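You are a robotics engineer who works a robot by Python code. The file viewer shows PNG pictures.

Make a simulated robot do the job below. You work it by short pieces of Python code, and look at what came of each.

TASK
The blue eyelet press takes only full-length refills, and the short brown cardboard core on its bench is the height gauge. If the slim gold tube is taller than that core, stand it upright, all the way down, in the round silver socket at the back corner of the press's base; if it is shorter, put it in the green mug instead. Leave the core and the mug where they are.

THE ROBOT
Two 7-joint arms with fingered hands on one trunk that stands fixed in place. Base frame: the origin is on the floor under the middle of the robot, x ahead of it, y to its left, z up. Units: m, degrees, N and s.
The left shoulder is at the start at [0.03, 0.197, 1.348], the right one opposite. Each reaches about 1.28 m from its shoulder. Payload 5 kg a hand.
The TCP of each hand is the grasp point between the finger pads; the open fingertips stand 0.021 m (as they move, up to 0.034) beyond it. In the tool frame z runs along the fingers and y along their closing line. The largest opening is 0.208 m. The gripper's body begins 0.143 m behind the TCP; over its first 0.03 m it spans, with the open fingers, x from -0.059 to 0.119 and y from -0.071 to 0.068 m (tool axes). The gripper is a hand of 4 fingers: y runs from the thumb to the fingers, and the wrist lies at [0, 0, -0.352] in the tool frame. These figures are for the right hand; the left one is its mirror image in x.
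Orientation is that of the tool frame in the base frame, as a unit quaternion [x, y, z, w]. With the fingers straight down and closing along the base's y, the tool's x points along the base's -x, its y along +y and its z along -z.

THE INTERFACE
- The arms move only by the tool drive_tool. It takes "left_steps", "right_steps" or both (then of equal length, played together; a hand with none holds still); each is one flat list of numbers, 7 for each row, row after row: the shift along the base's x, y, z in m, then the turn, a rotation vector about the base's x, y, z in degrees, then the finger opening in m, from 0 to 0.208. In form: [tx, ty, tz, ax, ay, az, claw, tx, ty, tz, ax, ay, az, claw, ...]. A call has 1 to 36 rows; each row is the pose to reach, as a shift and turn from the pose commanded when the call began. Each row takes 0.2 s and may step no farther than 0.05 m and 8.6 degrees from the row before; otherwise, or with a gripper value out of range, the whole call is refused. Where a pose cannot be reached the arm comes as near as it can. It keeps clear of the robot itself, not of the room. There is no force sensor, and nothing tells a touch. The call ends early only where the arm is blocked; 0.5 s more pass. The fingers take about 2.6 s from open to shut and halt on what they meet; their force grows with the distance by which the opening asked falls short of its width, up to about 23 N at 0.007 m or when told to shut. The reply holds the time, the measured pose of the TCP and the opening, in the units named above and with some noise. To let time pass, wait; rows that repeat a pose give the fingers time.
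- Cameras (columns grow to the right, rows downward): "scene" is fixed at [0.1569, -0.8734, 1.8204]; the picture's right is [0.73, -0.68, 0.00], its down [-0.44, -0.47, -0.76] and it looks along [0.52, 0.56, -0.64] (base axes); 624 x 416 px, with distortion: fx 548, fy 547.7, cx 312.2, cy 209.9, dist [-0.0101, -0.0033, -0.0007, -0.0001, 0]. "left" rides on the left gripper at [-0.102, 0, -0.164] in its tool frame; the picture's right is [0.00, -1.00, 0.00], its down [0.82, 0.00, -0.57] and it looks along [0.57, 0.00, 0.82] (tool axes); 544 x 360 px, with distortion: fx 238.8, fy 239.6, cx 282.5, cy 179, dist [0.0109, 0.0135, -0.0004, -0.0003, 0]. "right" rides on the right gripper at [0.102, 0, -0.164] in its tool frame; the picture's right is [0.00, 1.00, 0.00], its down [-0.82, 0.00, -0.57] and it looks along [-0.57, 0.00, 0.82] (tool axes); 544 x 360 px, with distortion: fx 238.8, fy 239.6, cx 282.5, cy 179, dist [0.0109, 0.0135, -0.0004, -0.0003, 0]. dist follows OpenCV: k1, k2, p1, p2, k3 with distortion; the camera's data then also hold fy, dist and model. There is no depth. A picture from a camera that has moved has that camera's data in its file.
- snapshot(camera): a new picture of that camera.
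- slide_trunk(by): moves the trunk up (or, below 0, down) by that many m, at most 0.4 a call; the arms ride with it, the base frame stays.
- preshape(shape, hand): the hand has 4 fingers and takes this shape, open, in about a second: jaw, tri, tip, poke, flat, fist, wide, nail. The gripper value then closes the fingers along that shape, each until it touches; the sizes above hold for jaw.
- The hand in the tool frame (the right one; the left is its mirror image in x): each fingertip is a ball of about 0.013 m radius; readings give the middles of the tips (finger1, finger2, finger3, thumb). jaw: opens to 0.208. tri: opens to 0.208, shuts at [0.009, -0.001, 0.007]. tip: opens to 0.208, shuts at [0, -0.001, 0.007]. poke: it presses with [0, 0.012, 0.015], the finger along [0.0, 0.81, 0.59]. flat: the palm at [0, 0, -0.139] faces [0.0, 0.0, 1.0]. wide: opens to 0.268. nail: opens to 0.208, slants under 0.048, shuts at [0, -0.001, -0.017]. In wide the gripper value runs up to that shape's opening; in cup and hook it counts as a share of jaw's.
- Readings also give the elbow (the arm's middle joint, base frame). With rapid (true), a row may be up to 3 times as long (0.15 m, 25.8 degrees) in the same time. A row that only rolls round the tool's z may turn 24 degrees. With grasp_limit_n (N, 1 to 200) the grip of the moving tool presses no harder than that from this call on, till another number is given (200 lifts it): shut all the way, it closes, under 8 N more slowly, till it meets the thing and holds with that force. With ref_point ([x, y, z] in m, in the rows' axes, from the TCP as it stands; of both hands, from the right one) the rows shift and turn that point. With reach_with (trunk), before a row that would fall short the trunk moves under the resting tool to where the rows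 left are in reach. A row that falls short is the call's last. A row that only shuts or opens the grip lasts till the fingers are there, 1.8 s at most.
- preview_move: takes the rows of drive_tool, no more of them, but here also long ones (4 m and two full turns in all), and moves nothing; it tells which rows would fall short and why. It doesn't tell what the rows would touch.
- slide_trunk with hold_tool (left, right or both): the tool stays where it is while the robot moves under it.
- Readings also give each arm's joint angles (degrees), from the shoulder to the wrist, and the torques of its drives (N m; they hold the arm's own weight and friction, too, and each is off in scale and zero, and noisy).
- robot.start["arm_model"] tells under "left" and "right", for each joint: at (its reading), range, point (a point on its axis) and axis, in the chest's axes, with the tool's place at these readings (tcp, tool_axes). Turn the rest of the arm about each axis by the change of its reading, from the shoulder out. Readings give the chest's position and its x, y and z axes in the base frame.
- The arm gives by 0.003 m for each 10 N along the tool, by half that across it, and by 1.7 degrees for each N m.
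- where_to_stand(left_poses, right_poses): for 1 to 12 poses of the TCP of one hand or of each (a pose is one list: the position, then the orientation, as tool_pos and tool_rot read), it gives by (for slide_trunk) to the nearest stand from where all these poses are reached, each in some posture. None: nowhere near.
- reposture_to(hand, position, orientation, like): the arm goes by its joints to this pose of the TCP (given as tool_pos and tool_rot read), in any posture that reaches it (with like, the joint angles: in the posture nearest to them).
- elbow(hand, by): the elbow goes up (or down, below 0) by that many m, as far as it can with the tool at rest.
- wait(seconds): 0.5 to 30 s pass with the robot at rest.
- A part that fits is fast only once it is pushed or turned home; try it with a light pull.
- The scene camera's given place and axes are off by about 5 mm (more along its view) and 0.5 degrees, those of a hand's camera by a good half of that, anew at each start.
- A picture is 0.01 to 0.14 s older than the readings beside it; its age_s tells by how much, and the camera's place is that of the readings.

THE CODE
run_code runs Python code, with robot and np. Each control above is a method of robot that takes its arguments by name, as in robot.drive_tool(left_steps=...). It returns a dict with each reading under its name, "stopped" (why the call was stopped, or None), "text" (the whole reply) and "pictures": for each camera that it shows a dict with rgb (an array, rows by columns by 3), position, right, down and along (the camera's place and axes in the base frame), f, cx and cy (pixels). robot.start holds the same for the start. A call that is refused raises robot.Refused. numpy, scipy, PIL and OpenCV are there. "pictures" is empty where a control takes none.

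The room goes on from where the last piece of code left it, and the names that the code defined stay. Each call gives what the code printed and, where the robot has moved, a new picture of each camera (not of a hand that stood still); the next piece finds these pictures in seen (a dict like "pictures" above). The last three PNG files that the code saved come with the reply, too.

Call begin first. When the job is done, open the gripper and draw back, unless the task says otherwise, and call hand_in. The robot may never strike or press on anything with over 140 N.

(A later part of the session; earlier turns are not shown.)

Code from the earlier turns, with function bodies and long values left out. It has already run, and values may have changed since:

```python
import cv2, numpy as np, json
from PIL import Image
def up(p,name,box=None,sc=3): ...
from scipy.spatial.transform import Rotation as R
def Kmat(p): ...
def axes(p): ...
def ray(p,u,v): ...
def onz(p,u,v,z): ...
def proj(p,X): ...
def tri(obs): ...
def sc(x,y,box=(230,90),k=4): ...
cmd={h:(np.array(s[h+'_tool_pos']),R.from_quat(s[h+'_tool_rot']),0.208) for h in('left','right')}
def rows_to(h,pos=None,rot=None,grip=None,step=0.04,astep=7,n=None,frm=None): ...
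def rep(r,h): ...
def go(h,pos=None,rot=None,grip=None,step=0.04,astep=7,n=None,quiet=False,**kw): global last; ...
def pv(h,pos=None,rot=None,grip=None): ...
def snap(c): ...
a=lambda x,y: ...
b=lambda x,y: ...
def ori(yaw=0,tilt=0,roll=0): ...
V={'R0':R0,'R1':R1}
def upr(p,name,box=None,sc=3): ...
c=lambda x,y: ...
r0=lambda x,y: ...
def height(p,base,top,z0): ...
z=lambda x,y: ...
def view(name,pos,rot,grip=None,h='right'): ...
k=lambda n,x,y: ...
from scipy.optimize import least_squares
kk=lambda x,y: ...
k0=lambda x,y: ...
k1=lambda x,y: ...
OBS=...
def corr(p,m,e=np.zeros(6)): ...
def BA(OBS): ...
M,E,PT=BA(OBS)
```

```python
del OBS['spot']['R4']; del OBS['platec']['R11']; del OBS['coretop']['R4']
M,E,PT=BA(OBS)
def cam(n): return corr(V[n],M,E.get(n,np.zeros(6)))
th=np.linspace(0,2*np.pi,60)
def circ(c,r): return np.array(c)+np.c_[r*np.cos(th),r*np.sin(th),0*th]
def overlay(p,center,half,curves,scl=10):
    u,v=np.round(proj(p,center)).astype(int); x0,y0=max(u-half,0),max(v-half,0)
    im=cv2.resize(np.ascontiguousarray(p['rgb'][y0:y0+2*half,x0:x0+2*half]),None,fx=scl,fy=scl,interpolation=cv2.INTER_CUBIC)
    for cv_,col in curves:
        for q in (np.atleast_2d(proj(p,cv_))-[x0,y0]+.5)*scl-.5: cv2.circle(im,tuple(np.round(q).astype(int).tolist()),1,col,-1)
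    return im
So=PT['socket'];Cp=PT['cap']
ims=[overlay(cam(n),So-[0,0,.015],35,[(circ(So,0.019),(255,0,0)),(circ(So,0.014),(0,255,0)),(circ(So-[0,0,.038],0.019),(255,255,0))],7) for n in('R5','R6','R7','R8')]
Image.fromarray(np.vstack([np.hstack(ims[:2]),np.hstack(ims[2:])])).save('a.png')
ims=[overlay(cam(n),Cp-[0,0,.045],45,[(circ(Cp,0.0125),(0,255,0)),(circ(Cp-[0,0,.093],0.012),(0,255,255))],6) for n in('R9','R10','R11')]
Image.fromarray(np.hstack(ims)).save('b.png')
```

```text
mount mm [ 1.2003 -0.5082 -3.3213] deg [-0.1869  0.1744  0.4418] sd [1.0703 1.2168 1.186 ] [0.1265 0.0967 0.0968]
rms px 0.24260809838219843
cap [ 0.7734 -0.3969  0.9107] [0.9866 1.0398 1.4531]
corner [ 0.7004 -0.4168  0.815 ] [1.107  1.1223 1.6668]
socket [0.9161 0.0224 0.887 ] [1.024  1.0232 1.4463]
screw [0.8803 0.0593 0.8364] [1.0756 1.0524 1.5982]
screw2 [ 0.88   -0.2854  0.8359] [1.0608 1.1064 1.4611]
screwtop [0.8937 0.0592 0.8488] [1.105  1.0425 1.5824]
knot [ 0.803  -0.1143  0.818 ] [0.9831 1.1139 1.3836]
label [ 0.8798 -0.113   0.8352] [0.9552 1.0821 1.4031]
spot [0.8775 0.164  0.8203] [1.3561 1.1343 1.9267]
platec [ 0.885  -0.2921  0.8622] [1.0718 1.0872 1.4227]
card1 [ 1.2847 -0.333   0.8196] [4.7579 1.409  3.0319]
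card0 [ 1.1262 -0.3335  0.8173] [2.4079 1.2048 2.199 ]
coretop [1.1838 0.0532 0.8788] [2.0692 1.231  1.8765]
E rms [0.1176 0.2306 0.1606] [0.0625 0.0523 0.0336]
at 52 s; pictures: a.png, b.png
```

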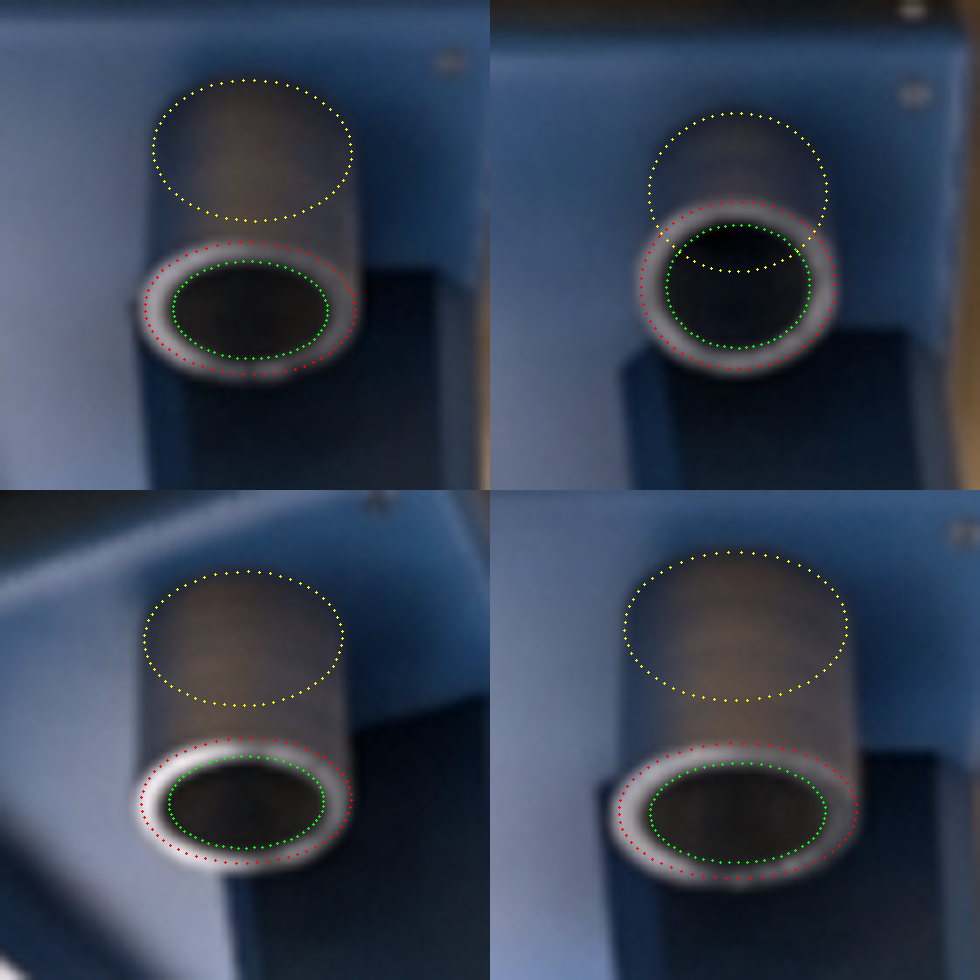

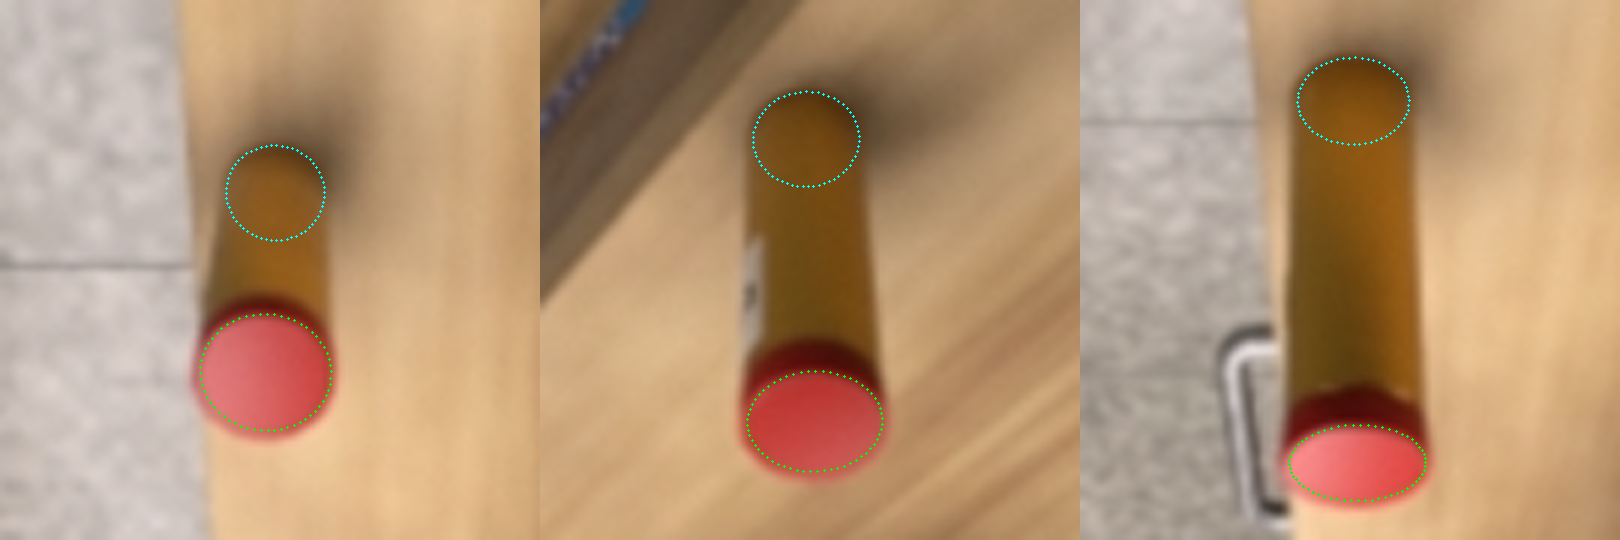

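```python
G=ori(0,25)
pinch=np.array([Cp[0],Cp[1],Cp[2]-0.019])
tcp_g=pinch-G.apply([0,0,0.007])
print(tcp_g)
view('R12',tcp_g-G.apply([0,0,0.045]),G,0.06)
def avg(n=6,h='right'):
    P=[];Q=[];F=[];W=[]
    for i in range(n):
        r=robot.wait(seconds=0.5);P.append(r[h+'_tool_pos']);Q.append(r[h+'_tool_rot']);F.append(r[h+'_fingertips']);W.append(r[h+'_grip_width'])
    print('sd',np.std(P,0)*1e3,np.std(Q,0),np.std(F,0)[[1,3]]*1e3)
    return np.mean(P,0),R.from_quat(Q).mean(),np.mean(F,0),np.mean(W)
p_,q_,F_,w_=avg()
print(p_,(q_*G.inv()).as_rotvec(degrees=True),F_,w_, cmd['right'][0])
def sph(p,c,r):
    d=c-p['position'];L=np.linalg.norm(d);d/=L;e1=np.cross(d,[0,1,0.]);e1/=np.linalg.norm(e1);e2=np.cross(d,e1)
    return c-d*r*r/L+r*np.sqrt(1-r*r/L/L)*(np.outer(np.cos(th),e1)+np.outer(np.sin(th),e2))
q=cam('R12')
im=overlay(q,p_,85,[(sph(q,p_+q_.apply(F_[1]),0.013),(255,0,0)),(sph(q,p_+q_.apply(F_[3]),0.015),(255,0,0)),(circ(Cp,0.0134),(0,255,0)),(circ(Cp-[0,0,.093],0.013),(0,255,255))],7)
Image.fromarray(im).save('a.png')
```

```text
[ 0.7704 -0.3969  0.8981]
right t 53.6 pos [ 0.7508 -0.396   0.9396] rot [0.    0.976 0.    0.219] w 0.0624 stopped None
   q [10.0, 40.5, -14.0, 108.7, -7.2, 0.9, -105.7] elbow [0.3643, -0.3788, 1.6412]
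sd [0. 0. 0.] [0. 0. 0. 0.] [[0. 0. 0.]
 [0. 0. 0.]]
[ 0.7508 -0.396   0.9396] [-0.     -0.2937 -0.    ] [[ 0.037   0.1587 -0.015 ]
 [-0.0001  0.0434  0.0094]
 [-0.036   0.162  -0.0171]
 [-0.0002 -0.0449  0.0068]] 0.0599 [ 0.7514 -0.3969  0.9389]
at 57 s; pictures: scene, right, a.png
```

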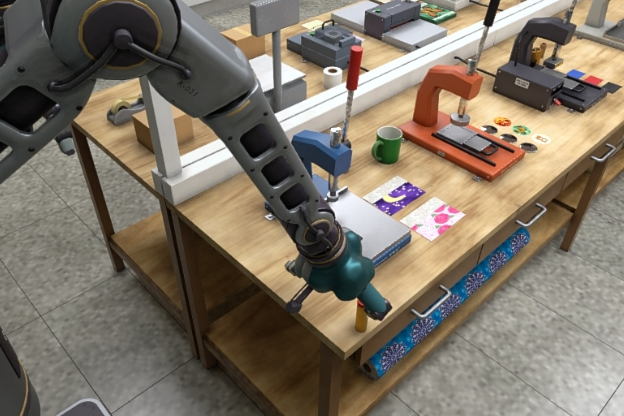

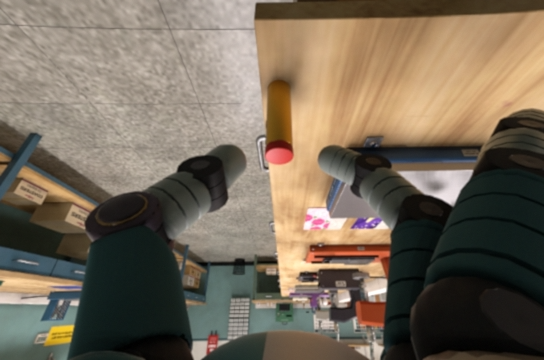

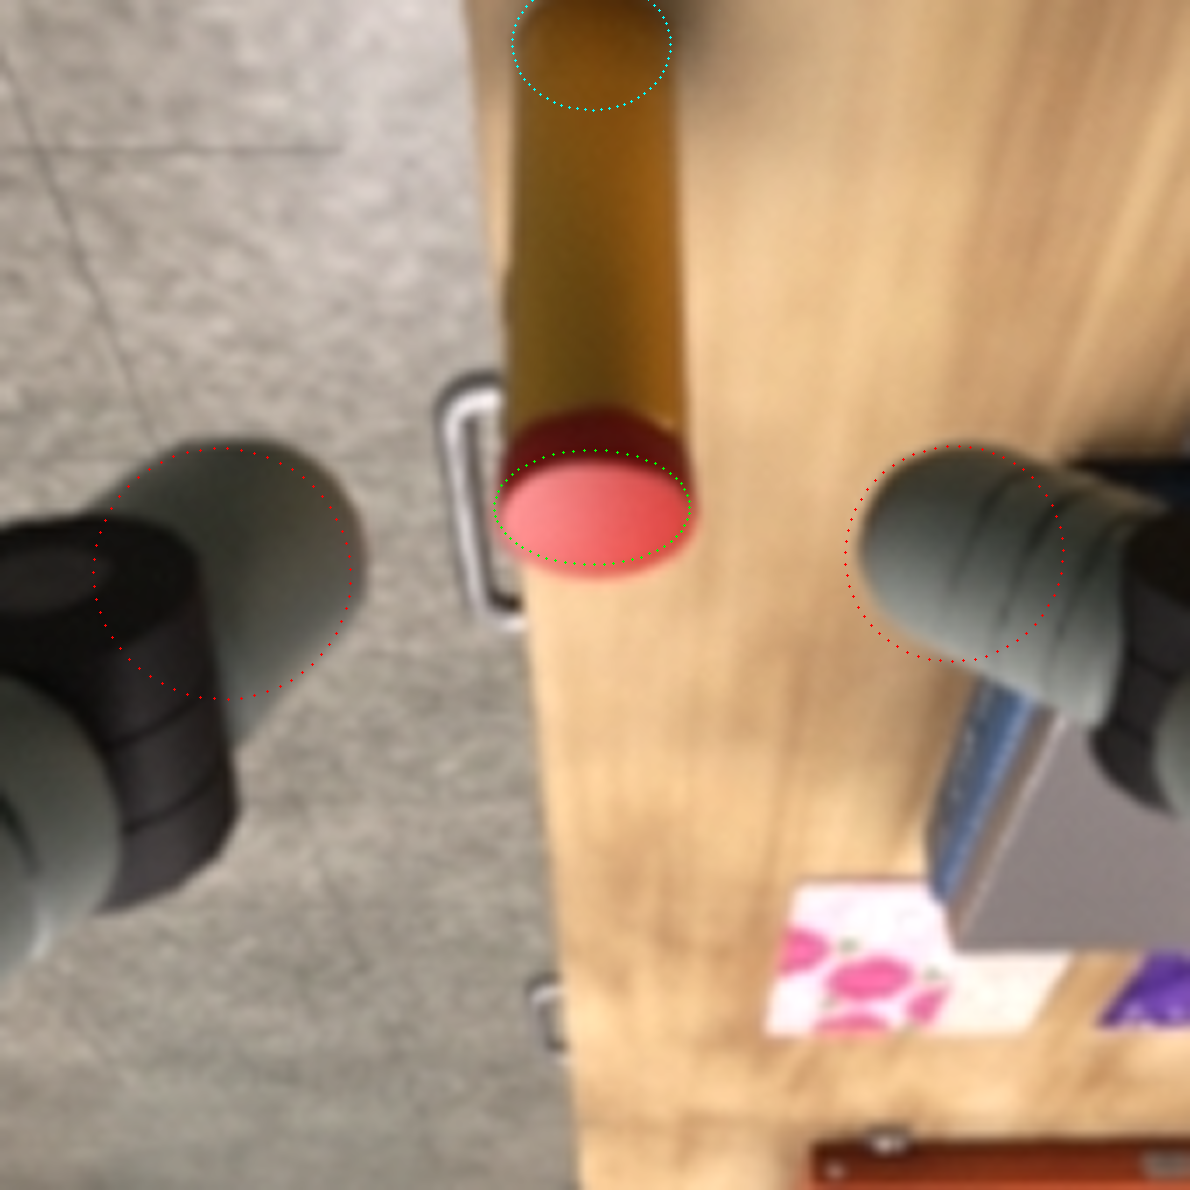

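```python
uv=np.round(proj(q,p_)).astype(int); x0,y0=uv-85
OBS['cap']['R12']=sc(597,519,(x0,y0),7)
ftX=p_+q_.apply([0,0,0.008]); ftuv=proj(q,ftX)+[2.1,-0.7]
def BA(OBS):
    names=list(OBS); vs=sorted({v for o in OBS.values() for v in o})
    X0=np.array([tri([(V[v],*uv) for v,uv in OBS[n].items()])[0] for n in names])
    def unpack(x): return x[:6],x[6:6+6*len(vs)].reshape(-1,6),x[6+6*len(vs):].reshape(-1,3)
    def f(x):
        m,E,X=unpack(x); res=[]
        for i,v in enumerate(vs):
            q=corr(V[v],m,E[i]); idx=[j for j,n in enumerate(names) if v in OBS[n]]
            res+=list((np.atleast_2d(proj(q,X[idx]))-np.array([OBS[names[j]][v] for j in idx])).ravel()/0.3)
        res+=list((proj(corr(V['R12'],m),ftX)-ftuv)/0.6)
        res+=list(m[:3]/0.003)+list(m[3:]/np.radians(0.3))+list((E[:,:3]/0.0004).ravel())+list((E[:,3:]/np.radians(0.1)).ravel())
        return np.array(res)
    o=least_squares(f,np.r_[np.zeros(6+6*len(vs)),X0.ravel()],x_scale=0.001,loss='soft_l1',f_scale=2)
    m,E,X=unpack(o.x); C=np.linalg.inv(o.jac.T@o.jac); sd=np.sqrt(np.diag(C))
    print('mount mm',m[:3]*1e3,'deg',np.degrees(m[3:]),'sd',sd[:3]*1e3,np.degrees(sd[3:6]))
    n=sum(2*len(v) for v in OBS.values()); print('rms px',np.sqrt(np.mean(o.fun[:n]**2))*0.3,'ft',o.fun[n:n+2]*.6)
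    for j,nm in enumerate(names): print(nm,X[j],sd[6+6*len(vs)+3*j:][:3]*1e3)
    print('E rms',E[:,:3].std(0)*1e3,np.degrees(E[:,3:].std(0)))
    return m,dict(zip(vs,E)),dict(zip(names,X))
M,E,PT=BA(OBS); print(E['R12'])
print(V['R12']['position'],p_+q_.apply([0.102,0,-0.164]))
```

```text
mount mm [-0.2134 -0.0577 -3.6372] deg [-0.2159  0.2101  0.3945] sd [0.5688 0.6011 0.948 ] [0.1066 0.0791 0.0757]
rms px 0.2432347196481836 ft [-0.5715  0.0581]
cap [ 0.7738 -0.398   0.9117] [0.726  0.5603 0.8036]
corner [ 0.701  -0.418   0.8158] [0.8276 0.6404 1.0737]
socket [0.9161 0.0212 0.8878] [0.8155 0.5749 0.8591]
screw [0.8804 0.0581 0.8371] [0.8612 0.602  0.9938]
screw2 [ 0.8803 -0.2864  0.8368] [0.843  0.6667 0.8766]
screwtop [0.8937 0.058  0.8495] [0.8941 0.5963 0.986 ]
knot [ 0.8031 -0.1155  0.8189] [0.783  0.64   0.7829]
label [ 0.8799 -0.1141  0.8361] [0.7611 0.6259 0.8013]
spot [0.8776 0.1629 0.8206] [1.0883 0.7635 1.3531]
platec [ 0.8853 -0.2931  0.8631] [0.8382 0.6493 0.8549]
card1 [ 1.284  -0.3337  0.8213] [3.7722 1.0089 2.2462]
card0 [ 1.1262 -0.3342  0.8186] [1.8878 0.8092 1.477 ]
coretop [1.1837 0.0524 0.8798] [1.6252 0.8756 1.283 ]
E rms [0.1295 0.2402 0.1822] [0.0731 0.0566 0.0355]
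[-0.0002 -0.0003 -0.      0.0013 -0.0009 -0.0001]
[ 0.5884 -0.3943  1.0441] [ 0.5885 -0.396   1.0443]
at 57 s; pictures: none, as the robot has not moved
```

```python
So=PT['socket'];Cp=PT['cap']
pinch=np.array([Cp[0],Cp[1],Cp[2]-0.019])
tcp_g=pinch-G.apply([0,0,0.007])
go('right',tcp_g,G,0.06,step=0.015)
view('R13',tcp_g,G,0.038)
p_,q_=V['R13']['tool']; print('tube axis point in tool',q_.inv().apply(pinch-p_))
q=cam('R13')
im=overlay(q,Cp-[0,0,.04],75,[(circ(Cp,0.0134),(0,255,0)),(circ(Cp-[0,0,.093],0.013),(0,255,255))],7)
Image.fromarray(im).save('a.png')
```

```text
right t 58.9 pos [ 0.7701 -0.3979  0.9011] rot [0.    0.976 0.    0.219] w 0.0599 stopped None
   q [11.8, 45.5, -12.8, 104.7, -7.8, -0.3, -105.1] elbow [0.3941, -0.3818, 1.6055]
right t 60.4 pos [ 0.7702 -0.3979  0.9009] rot [0.    0.976 0.    0.219] w 0.038 stopped None
   q [11.8, 45.5, -12.8, 104.6, -7.8, -0.2, -105.1] elbow [0.3941, -0.3818, 1.6055]
tube axis point in tool [ 0.0003 -0.      0.0089]
at 61 s; pictures: scene, right, a.png
```

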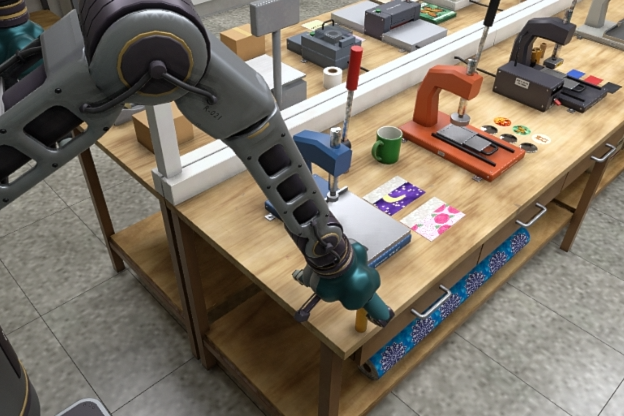

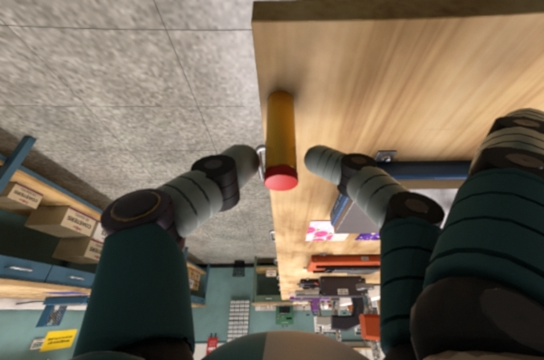

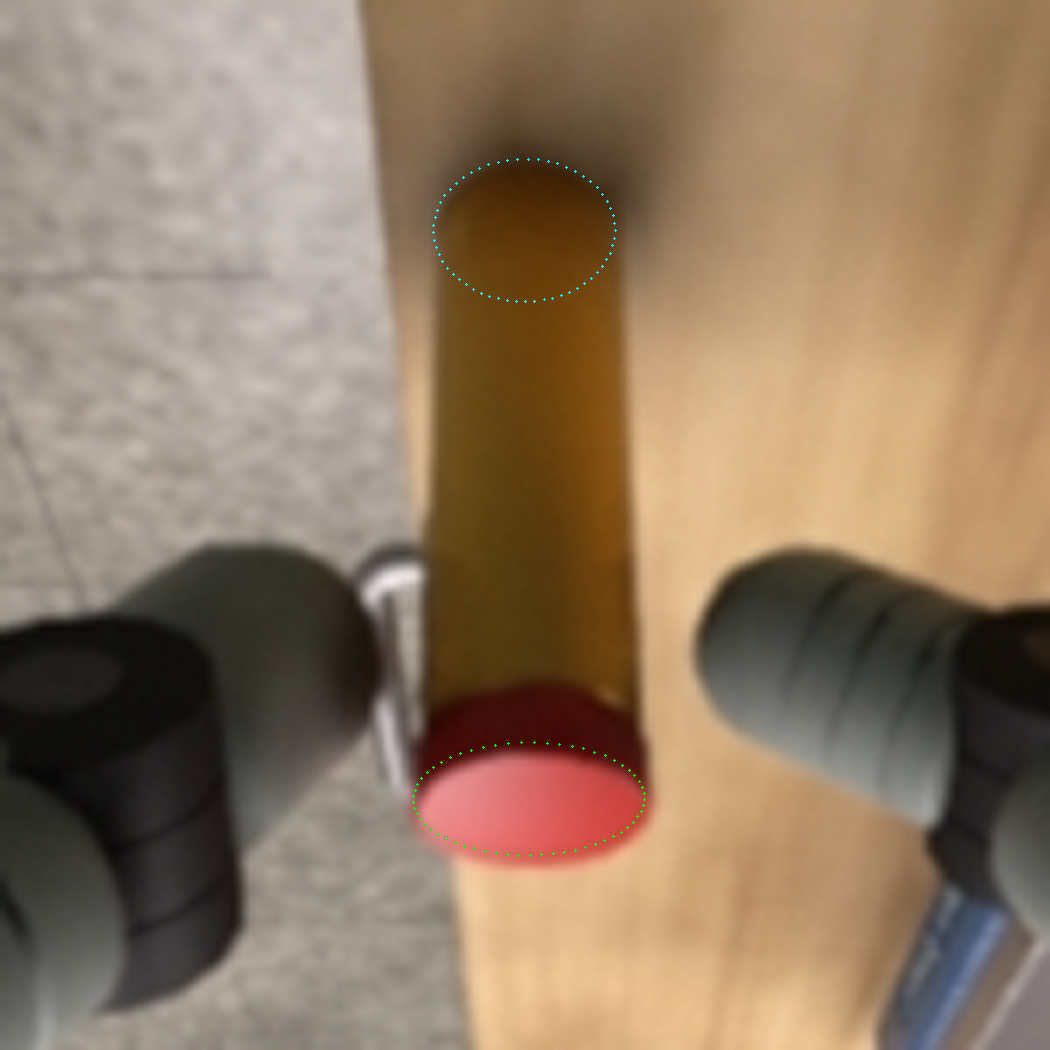

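```python
go('right',tcp_g+[0.001,0,0],G,0.038)
r=go('right',grip=0.0,grasp_limit_n=7)
r=robot.wait(seconds=1.5); rep(r,'right'); print(r['right_fingertips'])
V['R14']=snap('right'); V['R14']['tool']=(np.array(r['right_tool_pos']),R.from_quat(r['right_tool_rot']))
q=cam('R14')
im=overlay(q,Cp-[0,0,.04],75,[(circ(Cp,0.0134),(0,255,0)),(circ(Cp-[0,0,.093],0.013),(0,255,255))],7)
Image.fromarray(im).save('a.png')
```

```text
right t 61.6 pos [ 0.7714 -0.3992  0.9001] rot [0.    0.976 0.    0.218] w 0.0378 stopped None
   q [11.8, 45.6, -12.8, 104.4, -7.8, -0.1, -105.1] elbow [0.3941, -0.3818, 1.6055]
right t 63.1 pos [ 0.7715 -0.3989  0.9   ] rot [0.    0.976 0.    0.219] w 0.022 stopped None
   q [11.7, 45.6, -12.9, 104.5, -7.8, -0.2, -105.1] elbow [0.3939, -0.3808, 1.6029]
right t 64.6 pos [ 0.7715 -0.3988  0.9   ] rot [0.    0.976 0.    0.219] w 0.0219 stopped None
   q [11.8, 45.6, -12.9, 104.4, -7.8, -0.1, -105.1] elbow [0.3939, -0.3808, 1.6029]
[[0.0373, 0.1244, 0.0055], [-0.0001, 0.0229, 0.0081], [-0.0364, 0.1237, 0.0055], [-0.0002, -0.0273, 0.0059]]
at 65 s; pictures: scene, right, a.png
```

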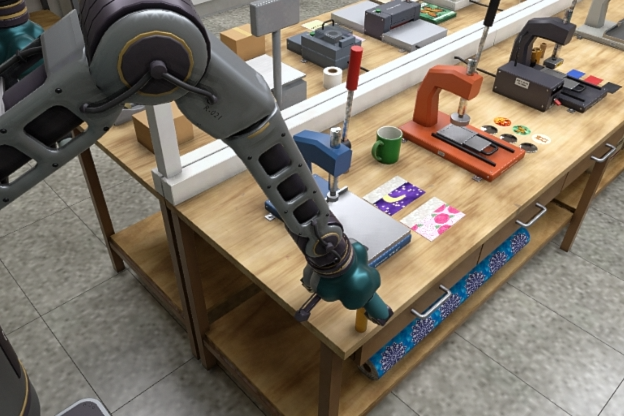

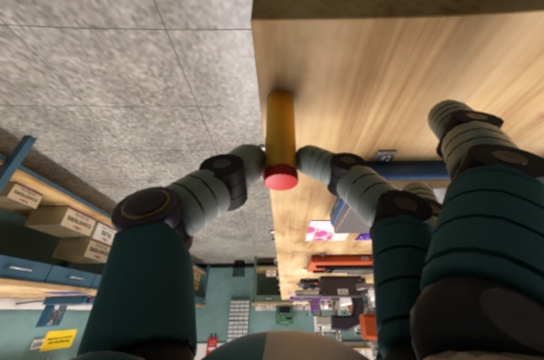

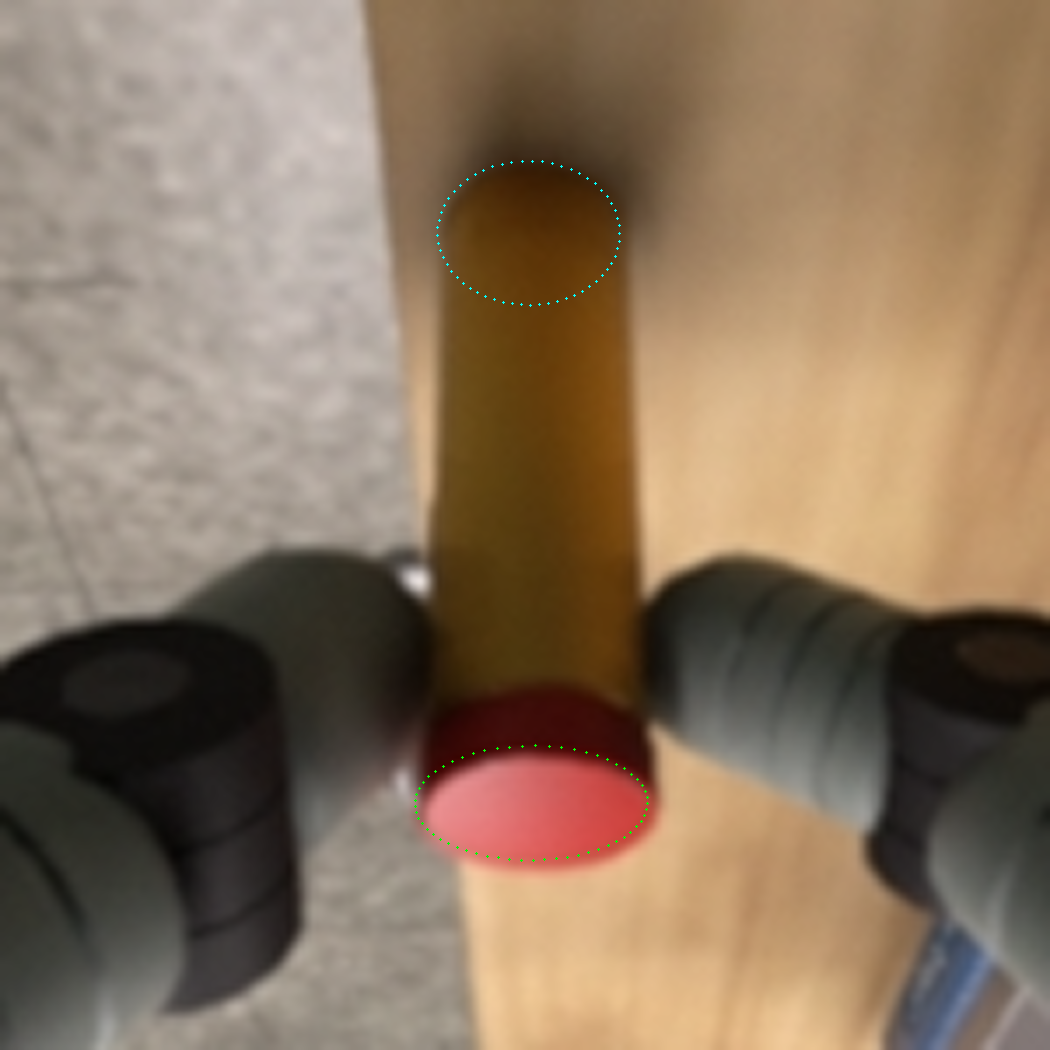

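```python
pg,qg=V['R14']['tool']
go('right',cmd['right'][0]+[0,0,0.02],step=0.005)
r=robot.wait(seconds=1.0); rep(r,'right'); print(r['right_fingertips'])
V['R15']=snap('right'); V['R15']['tool']=(np.array(r['right_tool_pos']),R.from_quat(r['right_tool_rot']))
def crop(n,box=(240,70,325,205),s=7): 
    return cv2.resize(np.ascontiguousarray(V[n]['rgb'][box[1]:box[3],box[0]:box[2]]),None,fx=s,fy=s,interpolation=cv2.INTER_CUBIC)
Image.fromarray(np.hstack([crop('R14'),crop('R15')])).save('a.png')
```

```text
right t 65.9 pos [ 0.7704 -0.3969  0.9196] rot [0.    0.976 0.    0.219] w 0.0217 stopped None
   q [10.8, 43.7, -13.3, 105.2, -8.0, 1.2, -104.6] elbow [0.3802, -0.381, 1.6196]
right t 66.9 pos [ 0.7706 -0.397   0.9196] rot [0.    0.976 0.    0.219] w 0.0217 stopped None
   q [10.8, 43.7, -13.3, 105.2, -8.0, 1.2, -104.7] elbow [0.3802, -0.381, 1.6196]
[[0.0373, 0.1244, 0.0055], [-0.0001, 0.0229, 0.0081], [-0.0364, 0.1237, 0.0055], [-0.0002, -0.0273, 0.0059]]
at 67 s; pictures: scene, right, a.png
```

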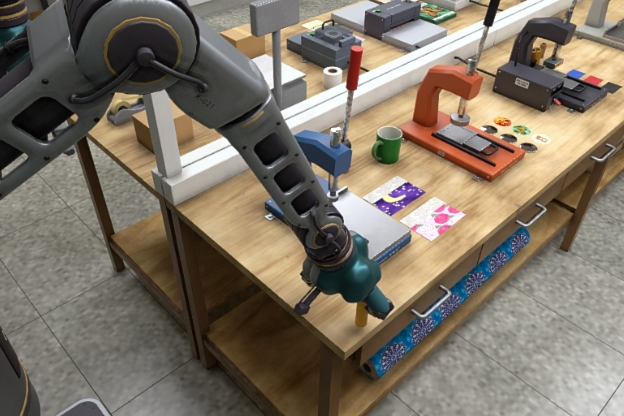

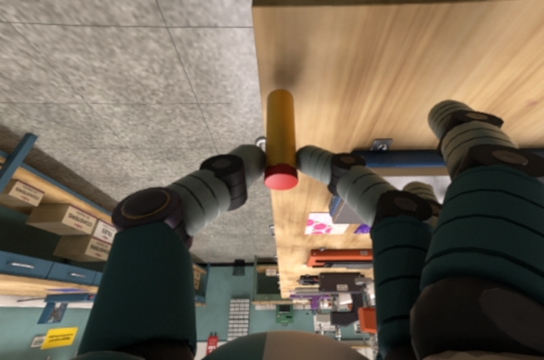

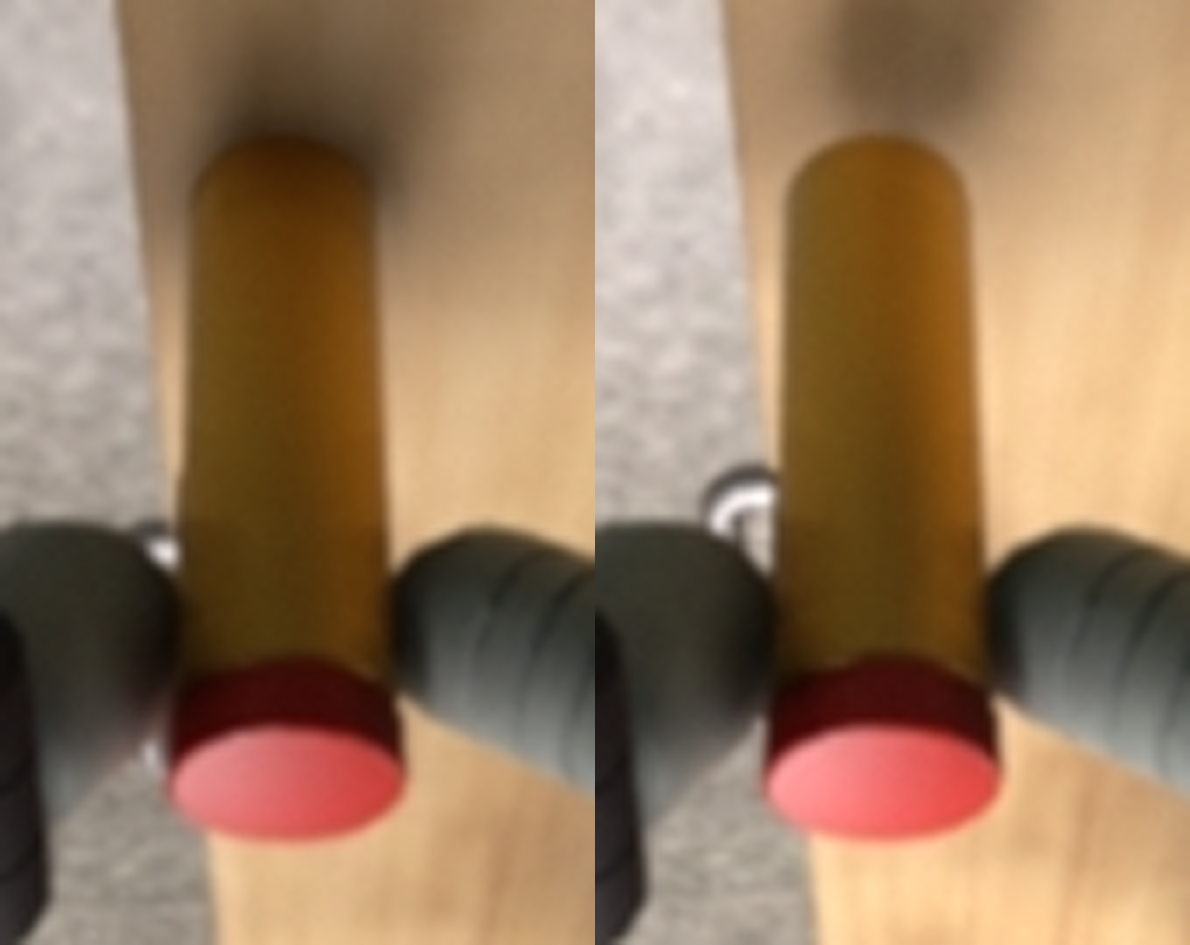

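```python
Bt=qg.inv().apply(Cp+[0,0.0005,-0.093]-pg); Tt=qg.inv().apply(Cp+[0.0005,0.0005,0.0005]-pg); print(Bt,Tt)
go('right',[0.785,-0.36,0.935],step=0.012)
go('right',[0.80,0.02,0.935],step=0.02)
go('right',[0.82,0.02,0.99],step=0.012)
view('R16',[0.875,0.021,0.99],G)
Image.fromarray(np.hstack([crop('R15',(240,50,325,205),6),crop('R16',(240,50,325,205),6)])).save('a.png')
```

```text
[0.0327 0.0013 0.0744] [-0.0077  0.0013 -0.0099]
right t 68.1 pos [ 0.7837 -0.3576  0.935 ] rot [-0.001  0.976  0.001  0.218] w 0.0217 stopped None
   q [4.2, 43.9, -16.6, 105.2, -6.4, 2.1, -101.5] elbow [0.3871, -0.3426, 1.628]
right t 73.5 pos [0.7992 0.0195 0.9375] rot [ 0.     0.976 -0.002  0.218] w 0.0224 stopped None
   q [-40.9, 63.0, -34.1, 100.0, 14.1, 6.3, -80.3] elbow [0.3806, -0.0036, 1.6161]
right t 75.4 pos [0.8172 0.0193 0.9914] rot [ 0.     0.976 -0.002  0.218] w 0.0224 stopped None
   q [-43.1, 60.1, -37.1, 97.8, 15.7, 12.3, -82.4] elbow [0.362, -0.0102, 1.6391]
right t 77.0 pos [0.8728 0.022  0.9914] rot [ 0.     0.976 -0.002  0.218] w 0.0224 stopped None
   q [-39.3, 63.5, -36.6, 87.8, 14.5, 17.8, -81.8] elbow [0.3883, -0.0146, 1.607]
at 78 s; pictures: scene, right, a.png
```

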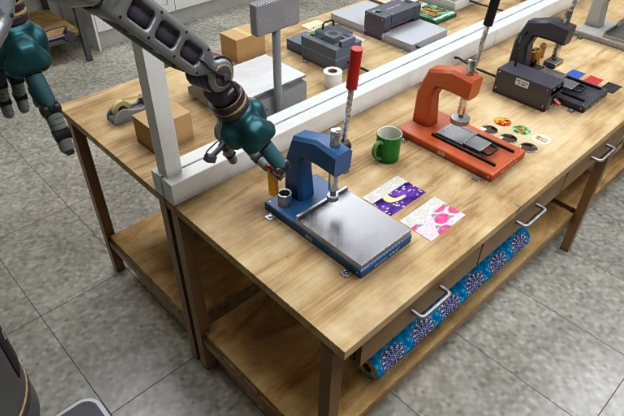

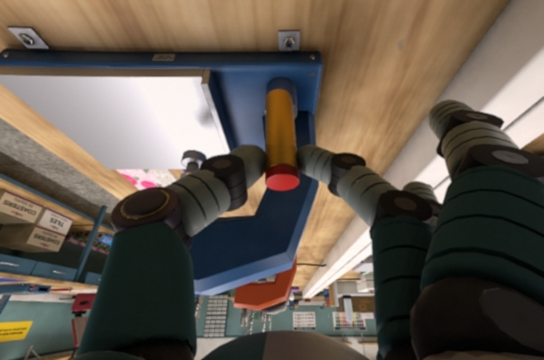

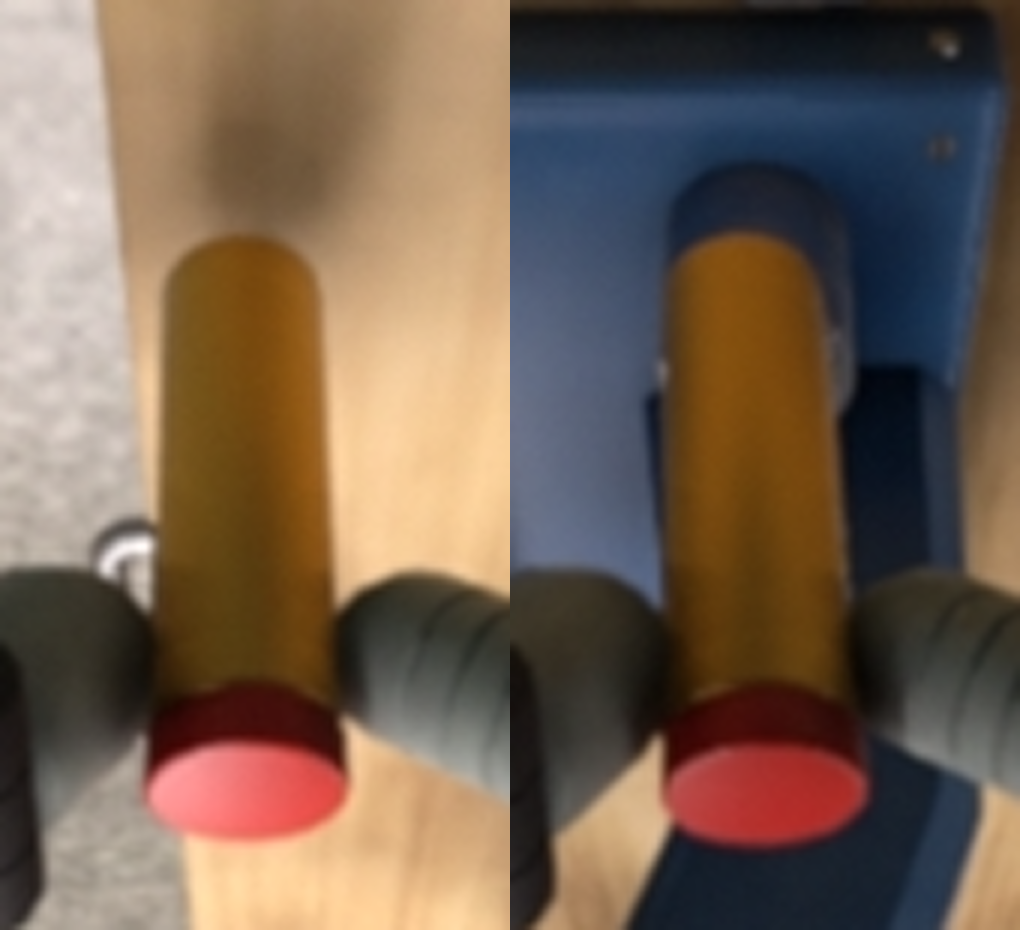

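```python
def tube_curves(B,T,rb=0.0127,rt=0.0134):
    ax=(T-B)/np.linalg.norm(T-B);e1=np.cross([0,1.,0],ax);e1/=np.linalg.norm(e1);e2=np.cross(ax,e1)
    c_=lambda C,r:C+r*(np.outer(np.cos(th),e1)+np.outer(np.sin(th),e2))
    sides=np.vstack([np.linspace(B,T,30)+sg*rb*e2 for sg in(1,-1)])
    return [(c_(B,rb),(0,255,255)),(c_(T,rt),(0,255,0)),(sides,(0,255,255))]
def show(n,Bt,Tt,half=65,s=8):
    p_,q_=V[n]['tool'];q=cam(n);B=p_+q_.apply(Bt);T=p_+q_.apply(Tt)
    print(n,'B',B,'T',T,'B-So',(B-So)*1e3,'lean',np.degrees((T-B)[:2]/0.093))
    cur=tube_curves(B,T)+[(circ(So,0.020),(255,0,0)),(circ(So,0.015),(255,0,255)),(circ(So-[0,0,.039],0.020),(255,255,0)),(np.array([PT['screw'],PT['screwtop']]),(255,0,0))]
    return overlay(q,B*0.7+T*0.3,half,cur,s)
def edges(n,rows):
    im=V[n]['rgb'].astype(float); out=[]
    ch=(im[...,0]-im[...,2])
    for v in rows:
        l=ch[v-1:v+2,258:305].mean(0); g=np.gradient(l); 
        def pk(g):
            i=np.argmax(g); w=np.clip(g[max(i-2,0):i+3],0,None); return 258+np.sum(w*np.arange(max(i-2,0),i+3)[:len(w)])/w.sum()
        a_,b_=pk(g),pk(-g); out.append((v,round(a_,1),round(b_,1),round((a_+b_)/2,2)))
    return out
print(edges('R16',range(100,145,8)))
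Bt2=Bt+[0,-0.0015,0];Tt2=Tt+[0,0.0012,0]
Image.fromarray(show('R15',Bt,Tt)).save('a.png')
Image.fromarray(show('R16',Bt2,Tt2)).save('b.png')
```

```text
[(100, np.float64(265.9), np.float64(291.1), np.float64(278.51)), (108, np.float64(265.9), np.float64(292.0), np.float64(278.97)), (116, np.float64(265.3), np.float64(293.0), np.float64(279.13)), (124, np.float64(265.9), np.float64(294.1), np.float64(279.98)), (132, np.float64(265.3), np.float64(294.8), np.float64(280.05)), (140, np.float64(265.2), np.float64(295.0), np.float64(280.11))]
R15 B [ 0.7729 -0.3957  0.8383] T [ 0.7734 -0.3957  0.9318] B-So [-143.1828 -416.9505  -49.4452] lean [0.308 0.   ]
R16 B [0.8747 0.021  0.91  ] T [0.8754 0.024  1.0035] B-So [-41.3417  -0.2696  22.252 ] lean [0.422  1.8879]
at 78 s; pictures: a.png, b.png
```

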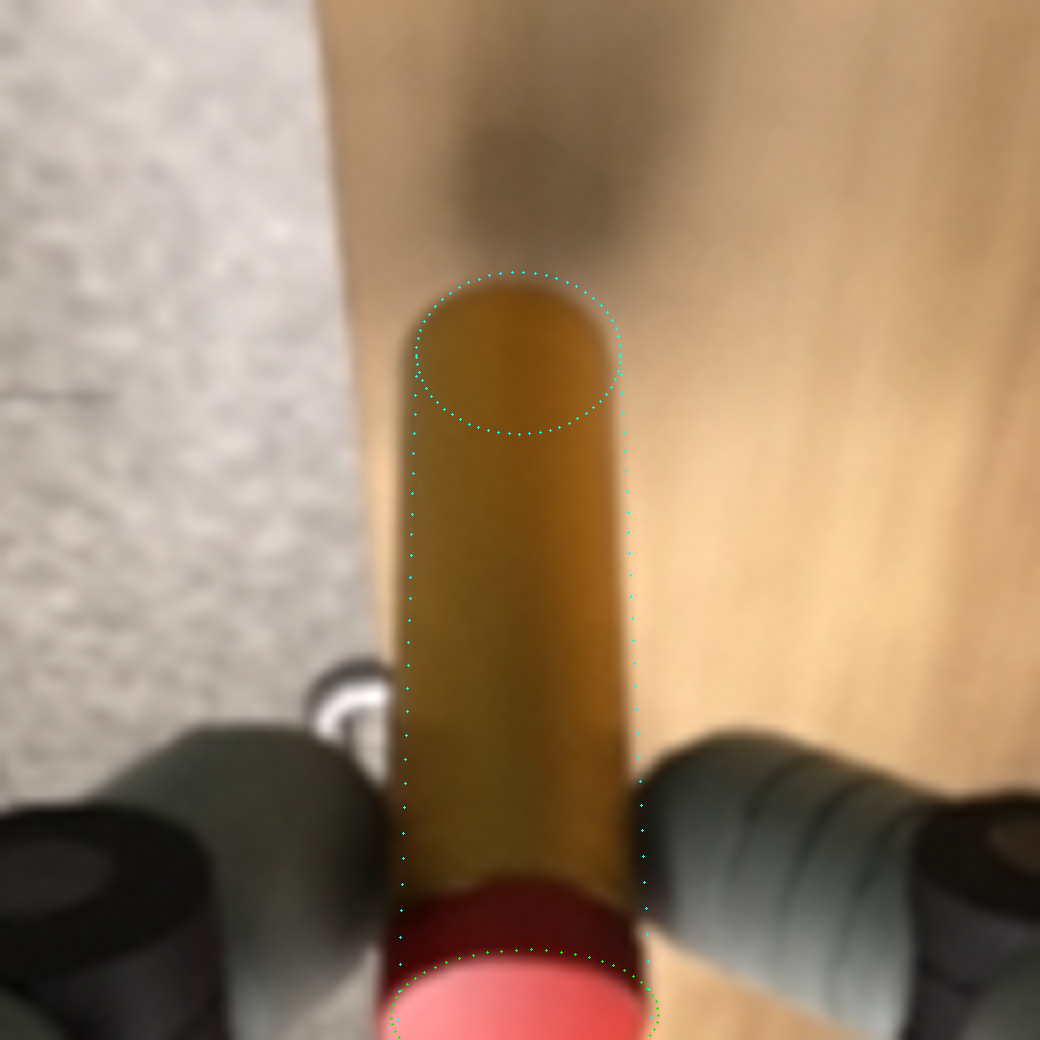

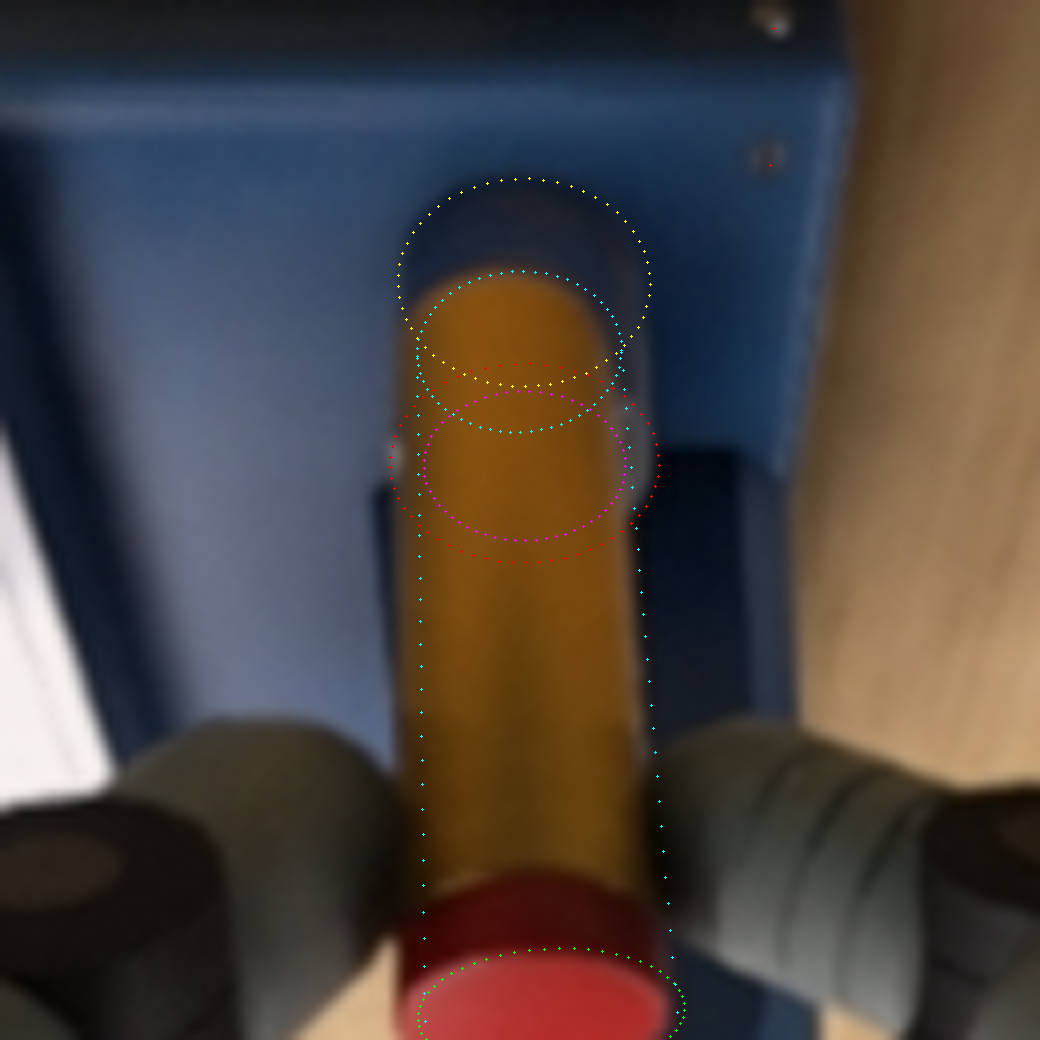

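```python
q14=cam('R14')
toc=lambda q,X:axes(q)@(X-q['position']); tow=lambda q,Xc:q['position']+axes(q).T@Xc
Bc=toc(q14,Cp+[0.0003,0,-0.0925]);Tc=toc(q14,Cp+[0.0005,0,0.001])
print(proj(q14,tow(q14,Bc)),proj(q14,tow(q14,Tc)))
def setu(Xc,u): X=Xc.copy(); X[0]=(u-282.5)/238.8*X[2]; return X
Bc=setu(Bc,278.55);Tc=setu(Tc,282.3)
def show(n,half=65,s=8):
    q=cam(n);B=tow(q,Bc);T=tow(q,Tc)
    print(n,'B',B,'B-So',(B-So)*1e3,'lean',np.degrees((T-B)[:2]/0.093))
    cur=tube_curves(B,T)+[(circ(So,0.020),(255,0,0)),(circ(So,0.015),(255,0,255)),(circ(So-[0,0,.039],0.020),(255,255,0)),(np.array([PT['screw'],PT['screwtop']]),(255,0,0))]
    return overlay(q,B*0.7+T*0.3,half,cur,s),B,T
im,B,T=show('R16'); Image.fromarray(im).save('a.png')
ax=(T-B)/np.linalg.norm(T-B); dR=R.from_rotvec(np.cross(ax,[0,0,1.]))
p0,r0_,_=cmd['right']
tgt=So+[0,0,0.010]
newp=tgt+dR.apply(p0-B)
print(newp,dR.as_rotvec(degrees=True))
go('right',[newp[0]-0.005,newp[1],0.99],dR*r0_,step=0.01)
view('R17',newp,dR*r0_)
im,B,T=show('R17'); Image.fromarray(im).save('b.png'); print(edges('R17',range(100,145,8)))
S17=snap('scene'); up(S17,'c.png',(250,140,330,220),12)
```

```text
[279.061   99.8881] [279.4245 182.1061]
R16 B [0.8759 0.019  0.91  ] B-So [-40.1191  -2.1967  22.1763] lean [0.2033 2.012 ]
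[0.9148 0.0204 0.9778] [ 1.9998 -0.2021  0.    ]
right t 79.1 pos [0.9075 0.0202 0.9909] rot [0.005 0.975 0.015 0.222] w 0.0224 stopped None
   q [-35.5, 64.7, -34.7, 82.0, 15.4, 19.8, -83.5] elbow [0.4093, -0.0321, 1.5916]
right t 80.5 pos [0.9135 0.0208 0.9757] rot [0.005 0.975 0.015 0.222] w 0.0224 stopped None
   q [-34.6, 65.9, -34.2, 81.0, 15.3, 19.2, -83.4] elbow [0.4147, -0.0314, 1.5829]
R17 B [0.9165 0.0226 0.8959] B-So [0.4441 1.4091 8.097 ] lean [-0.1892 -0.0678]
[(100, np.float64(268.1), np.float64(291.2), np.float64(279.62)), (108, np.float64(266.1), np.float64(292.8), np.float64(279.48)), (116, np.float64(266.1), np.float64(293.2), np.float64(279.64)), (124, np.float64(266.0), np.float64(293.9), np.float64(279.96)), (132, np.float64(265.9), np.float64(294.2), np.float64(280.05)), (140, np.float64(265.0), np.float64(295.0), np.float64(280.02))]
at 81 s; pictures: scene, right, a.png, b.png, c.png
```

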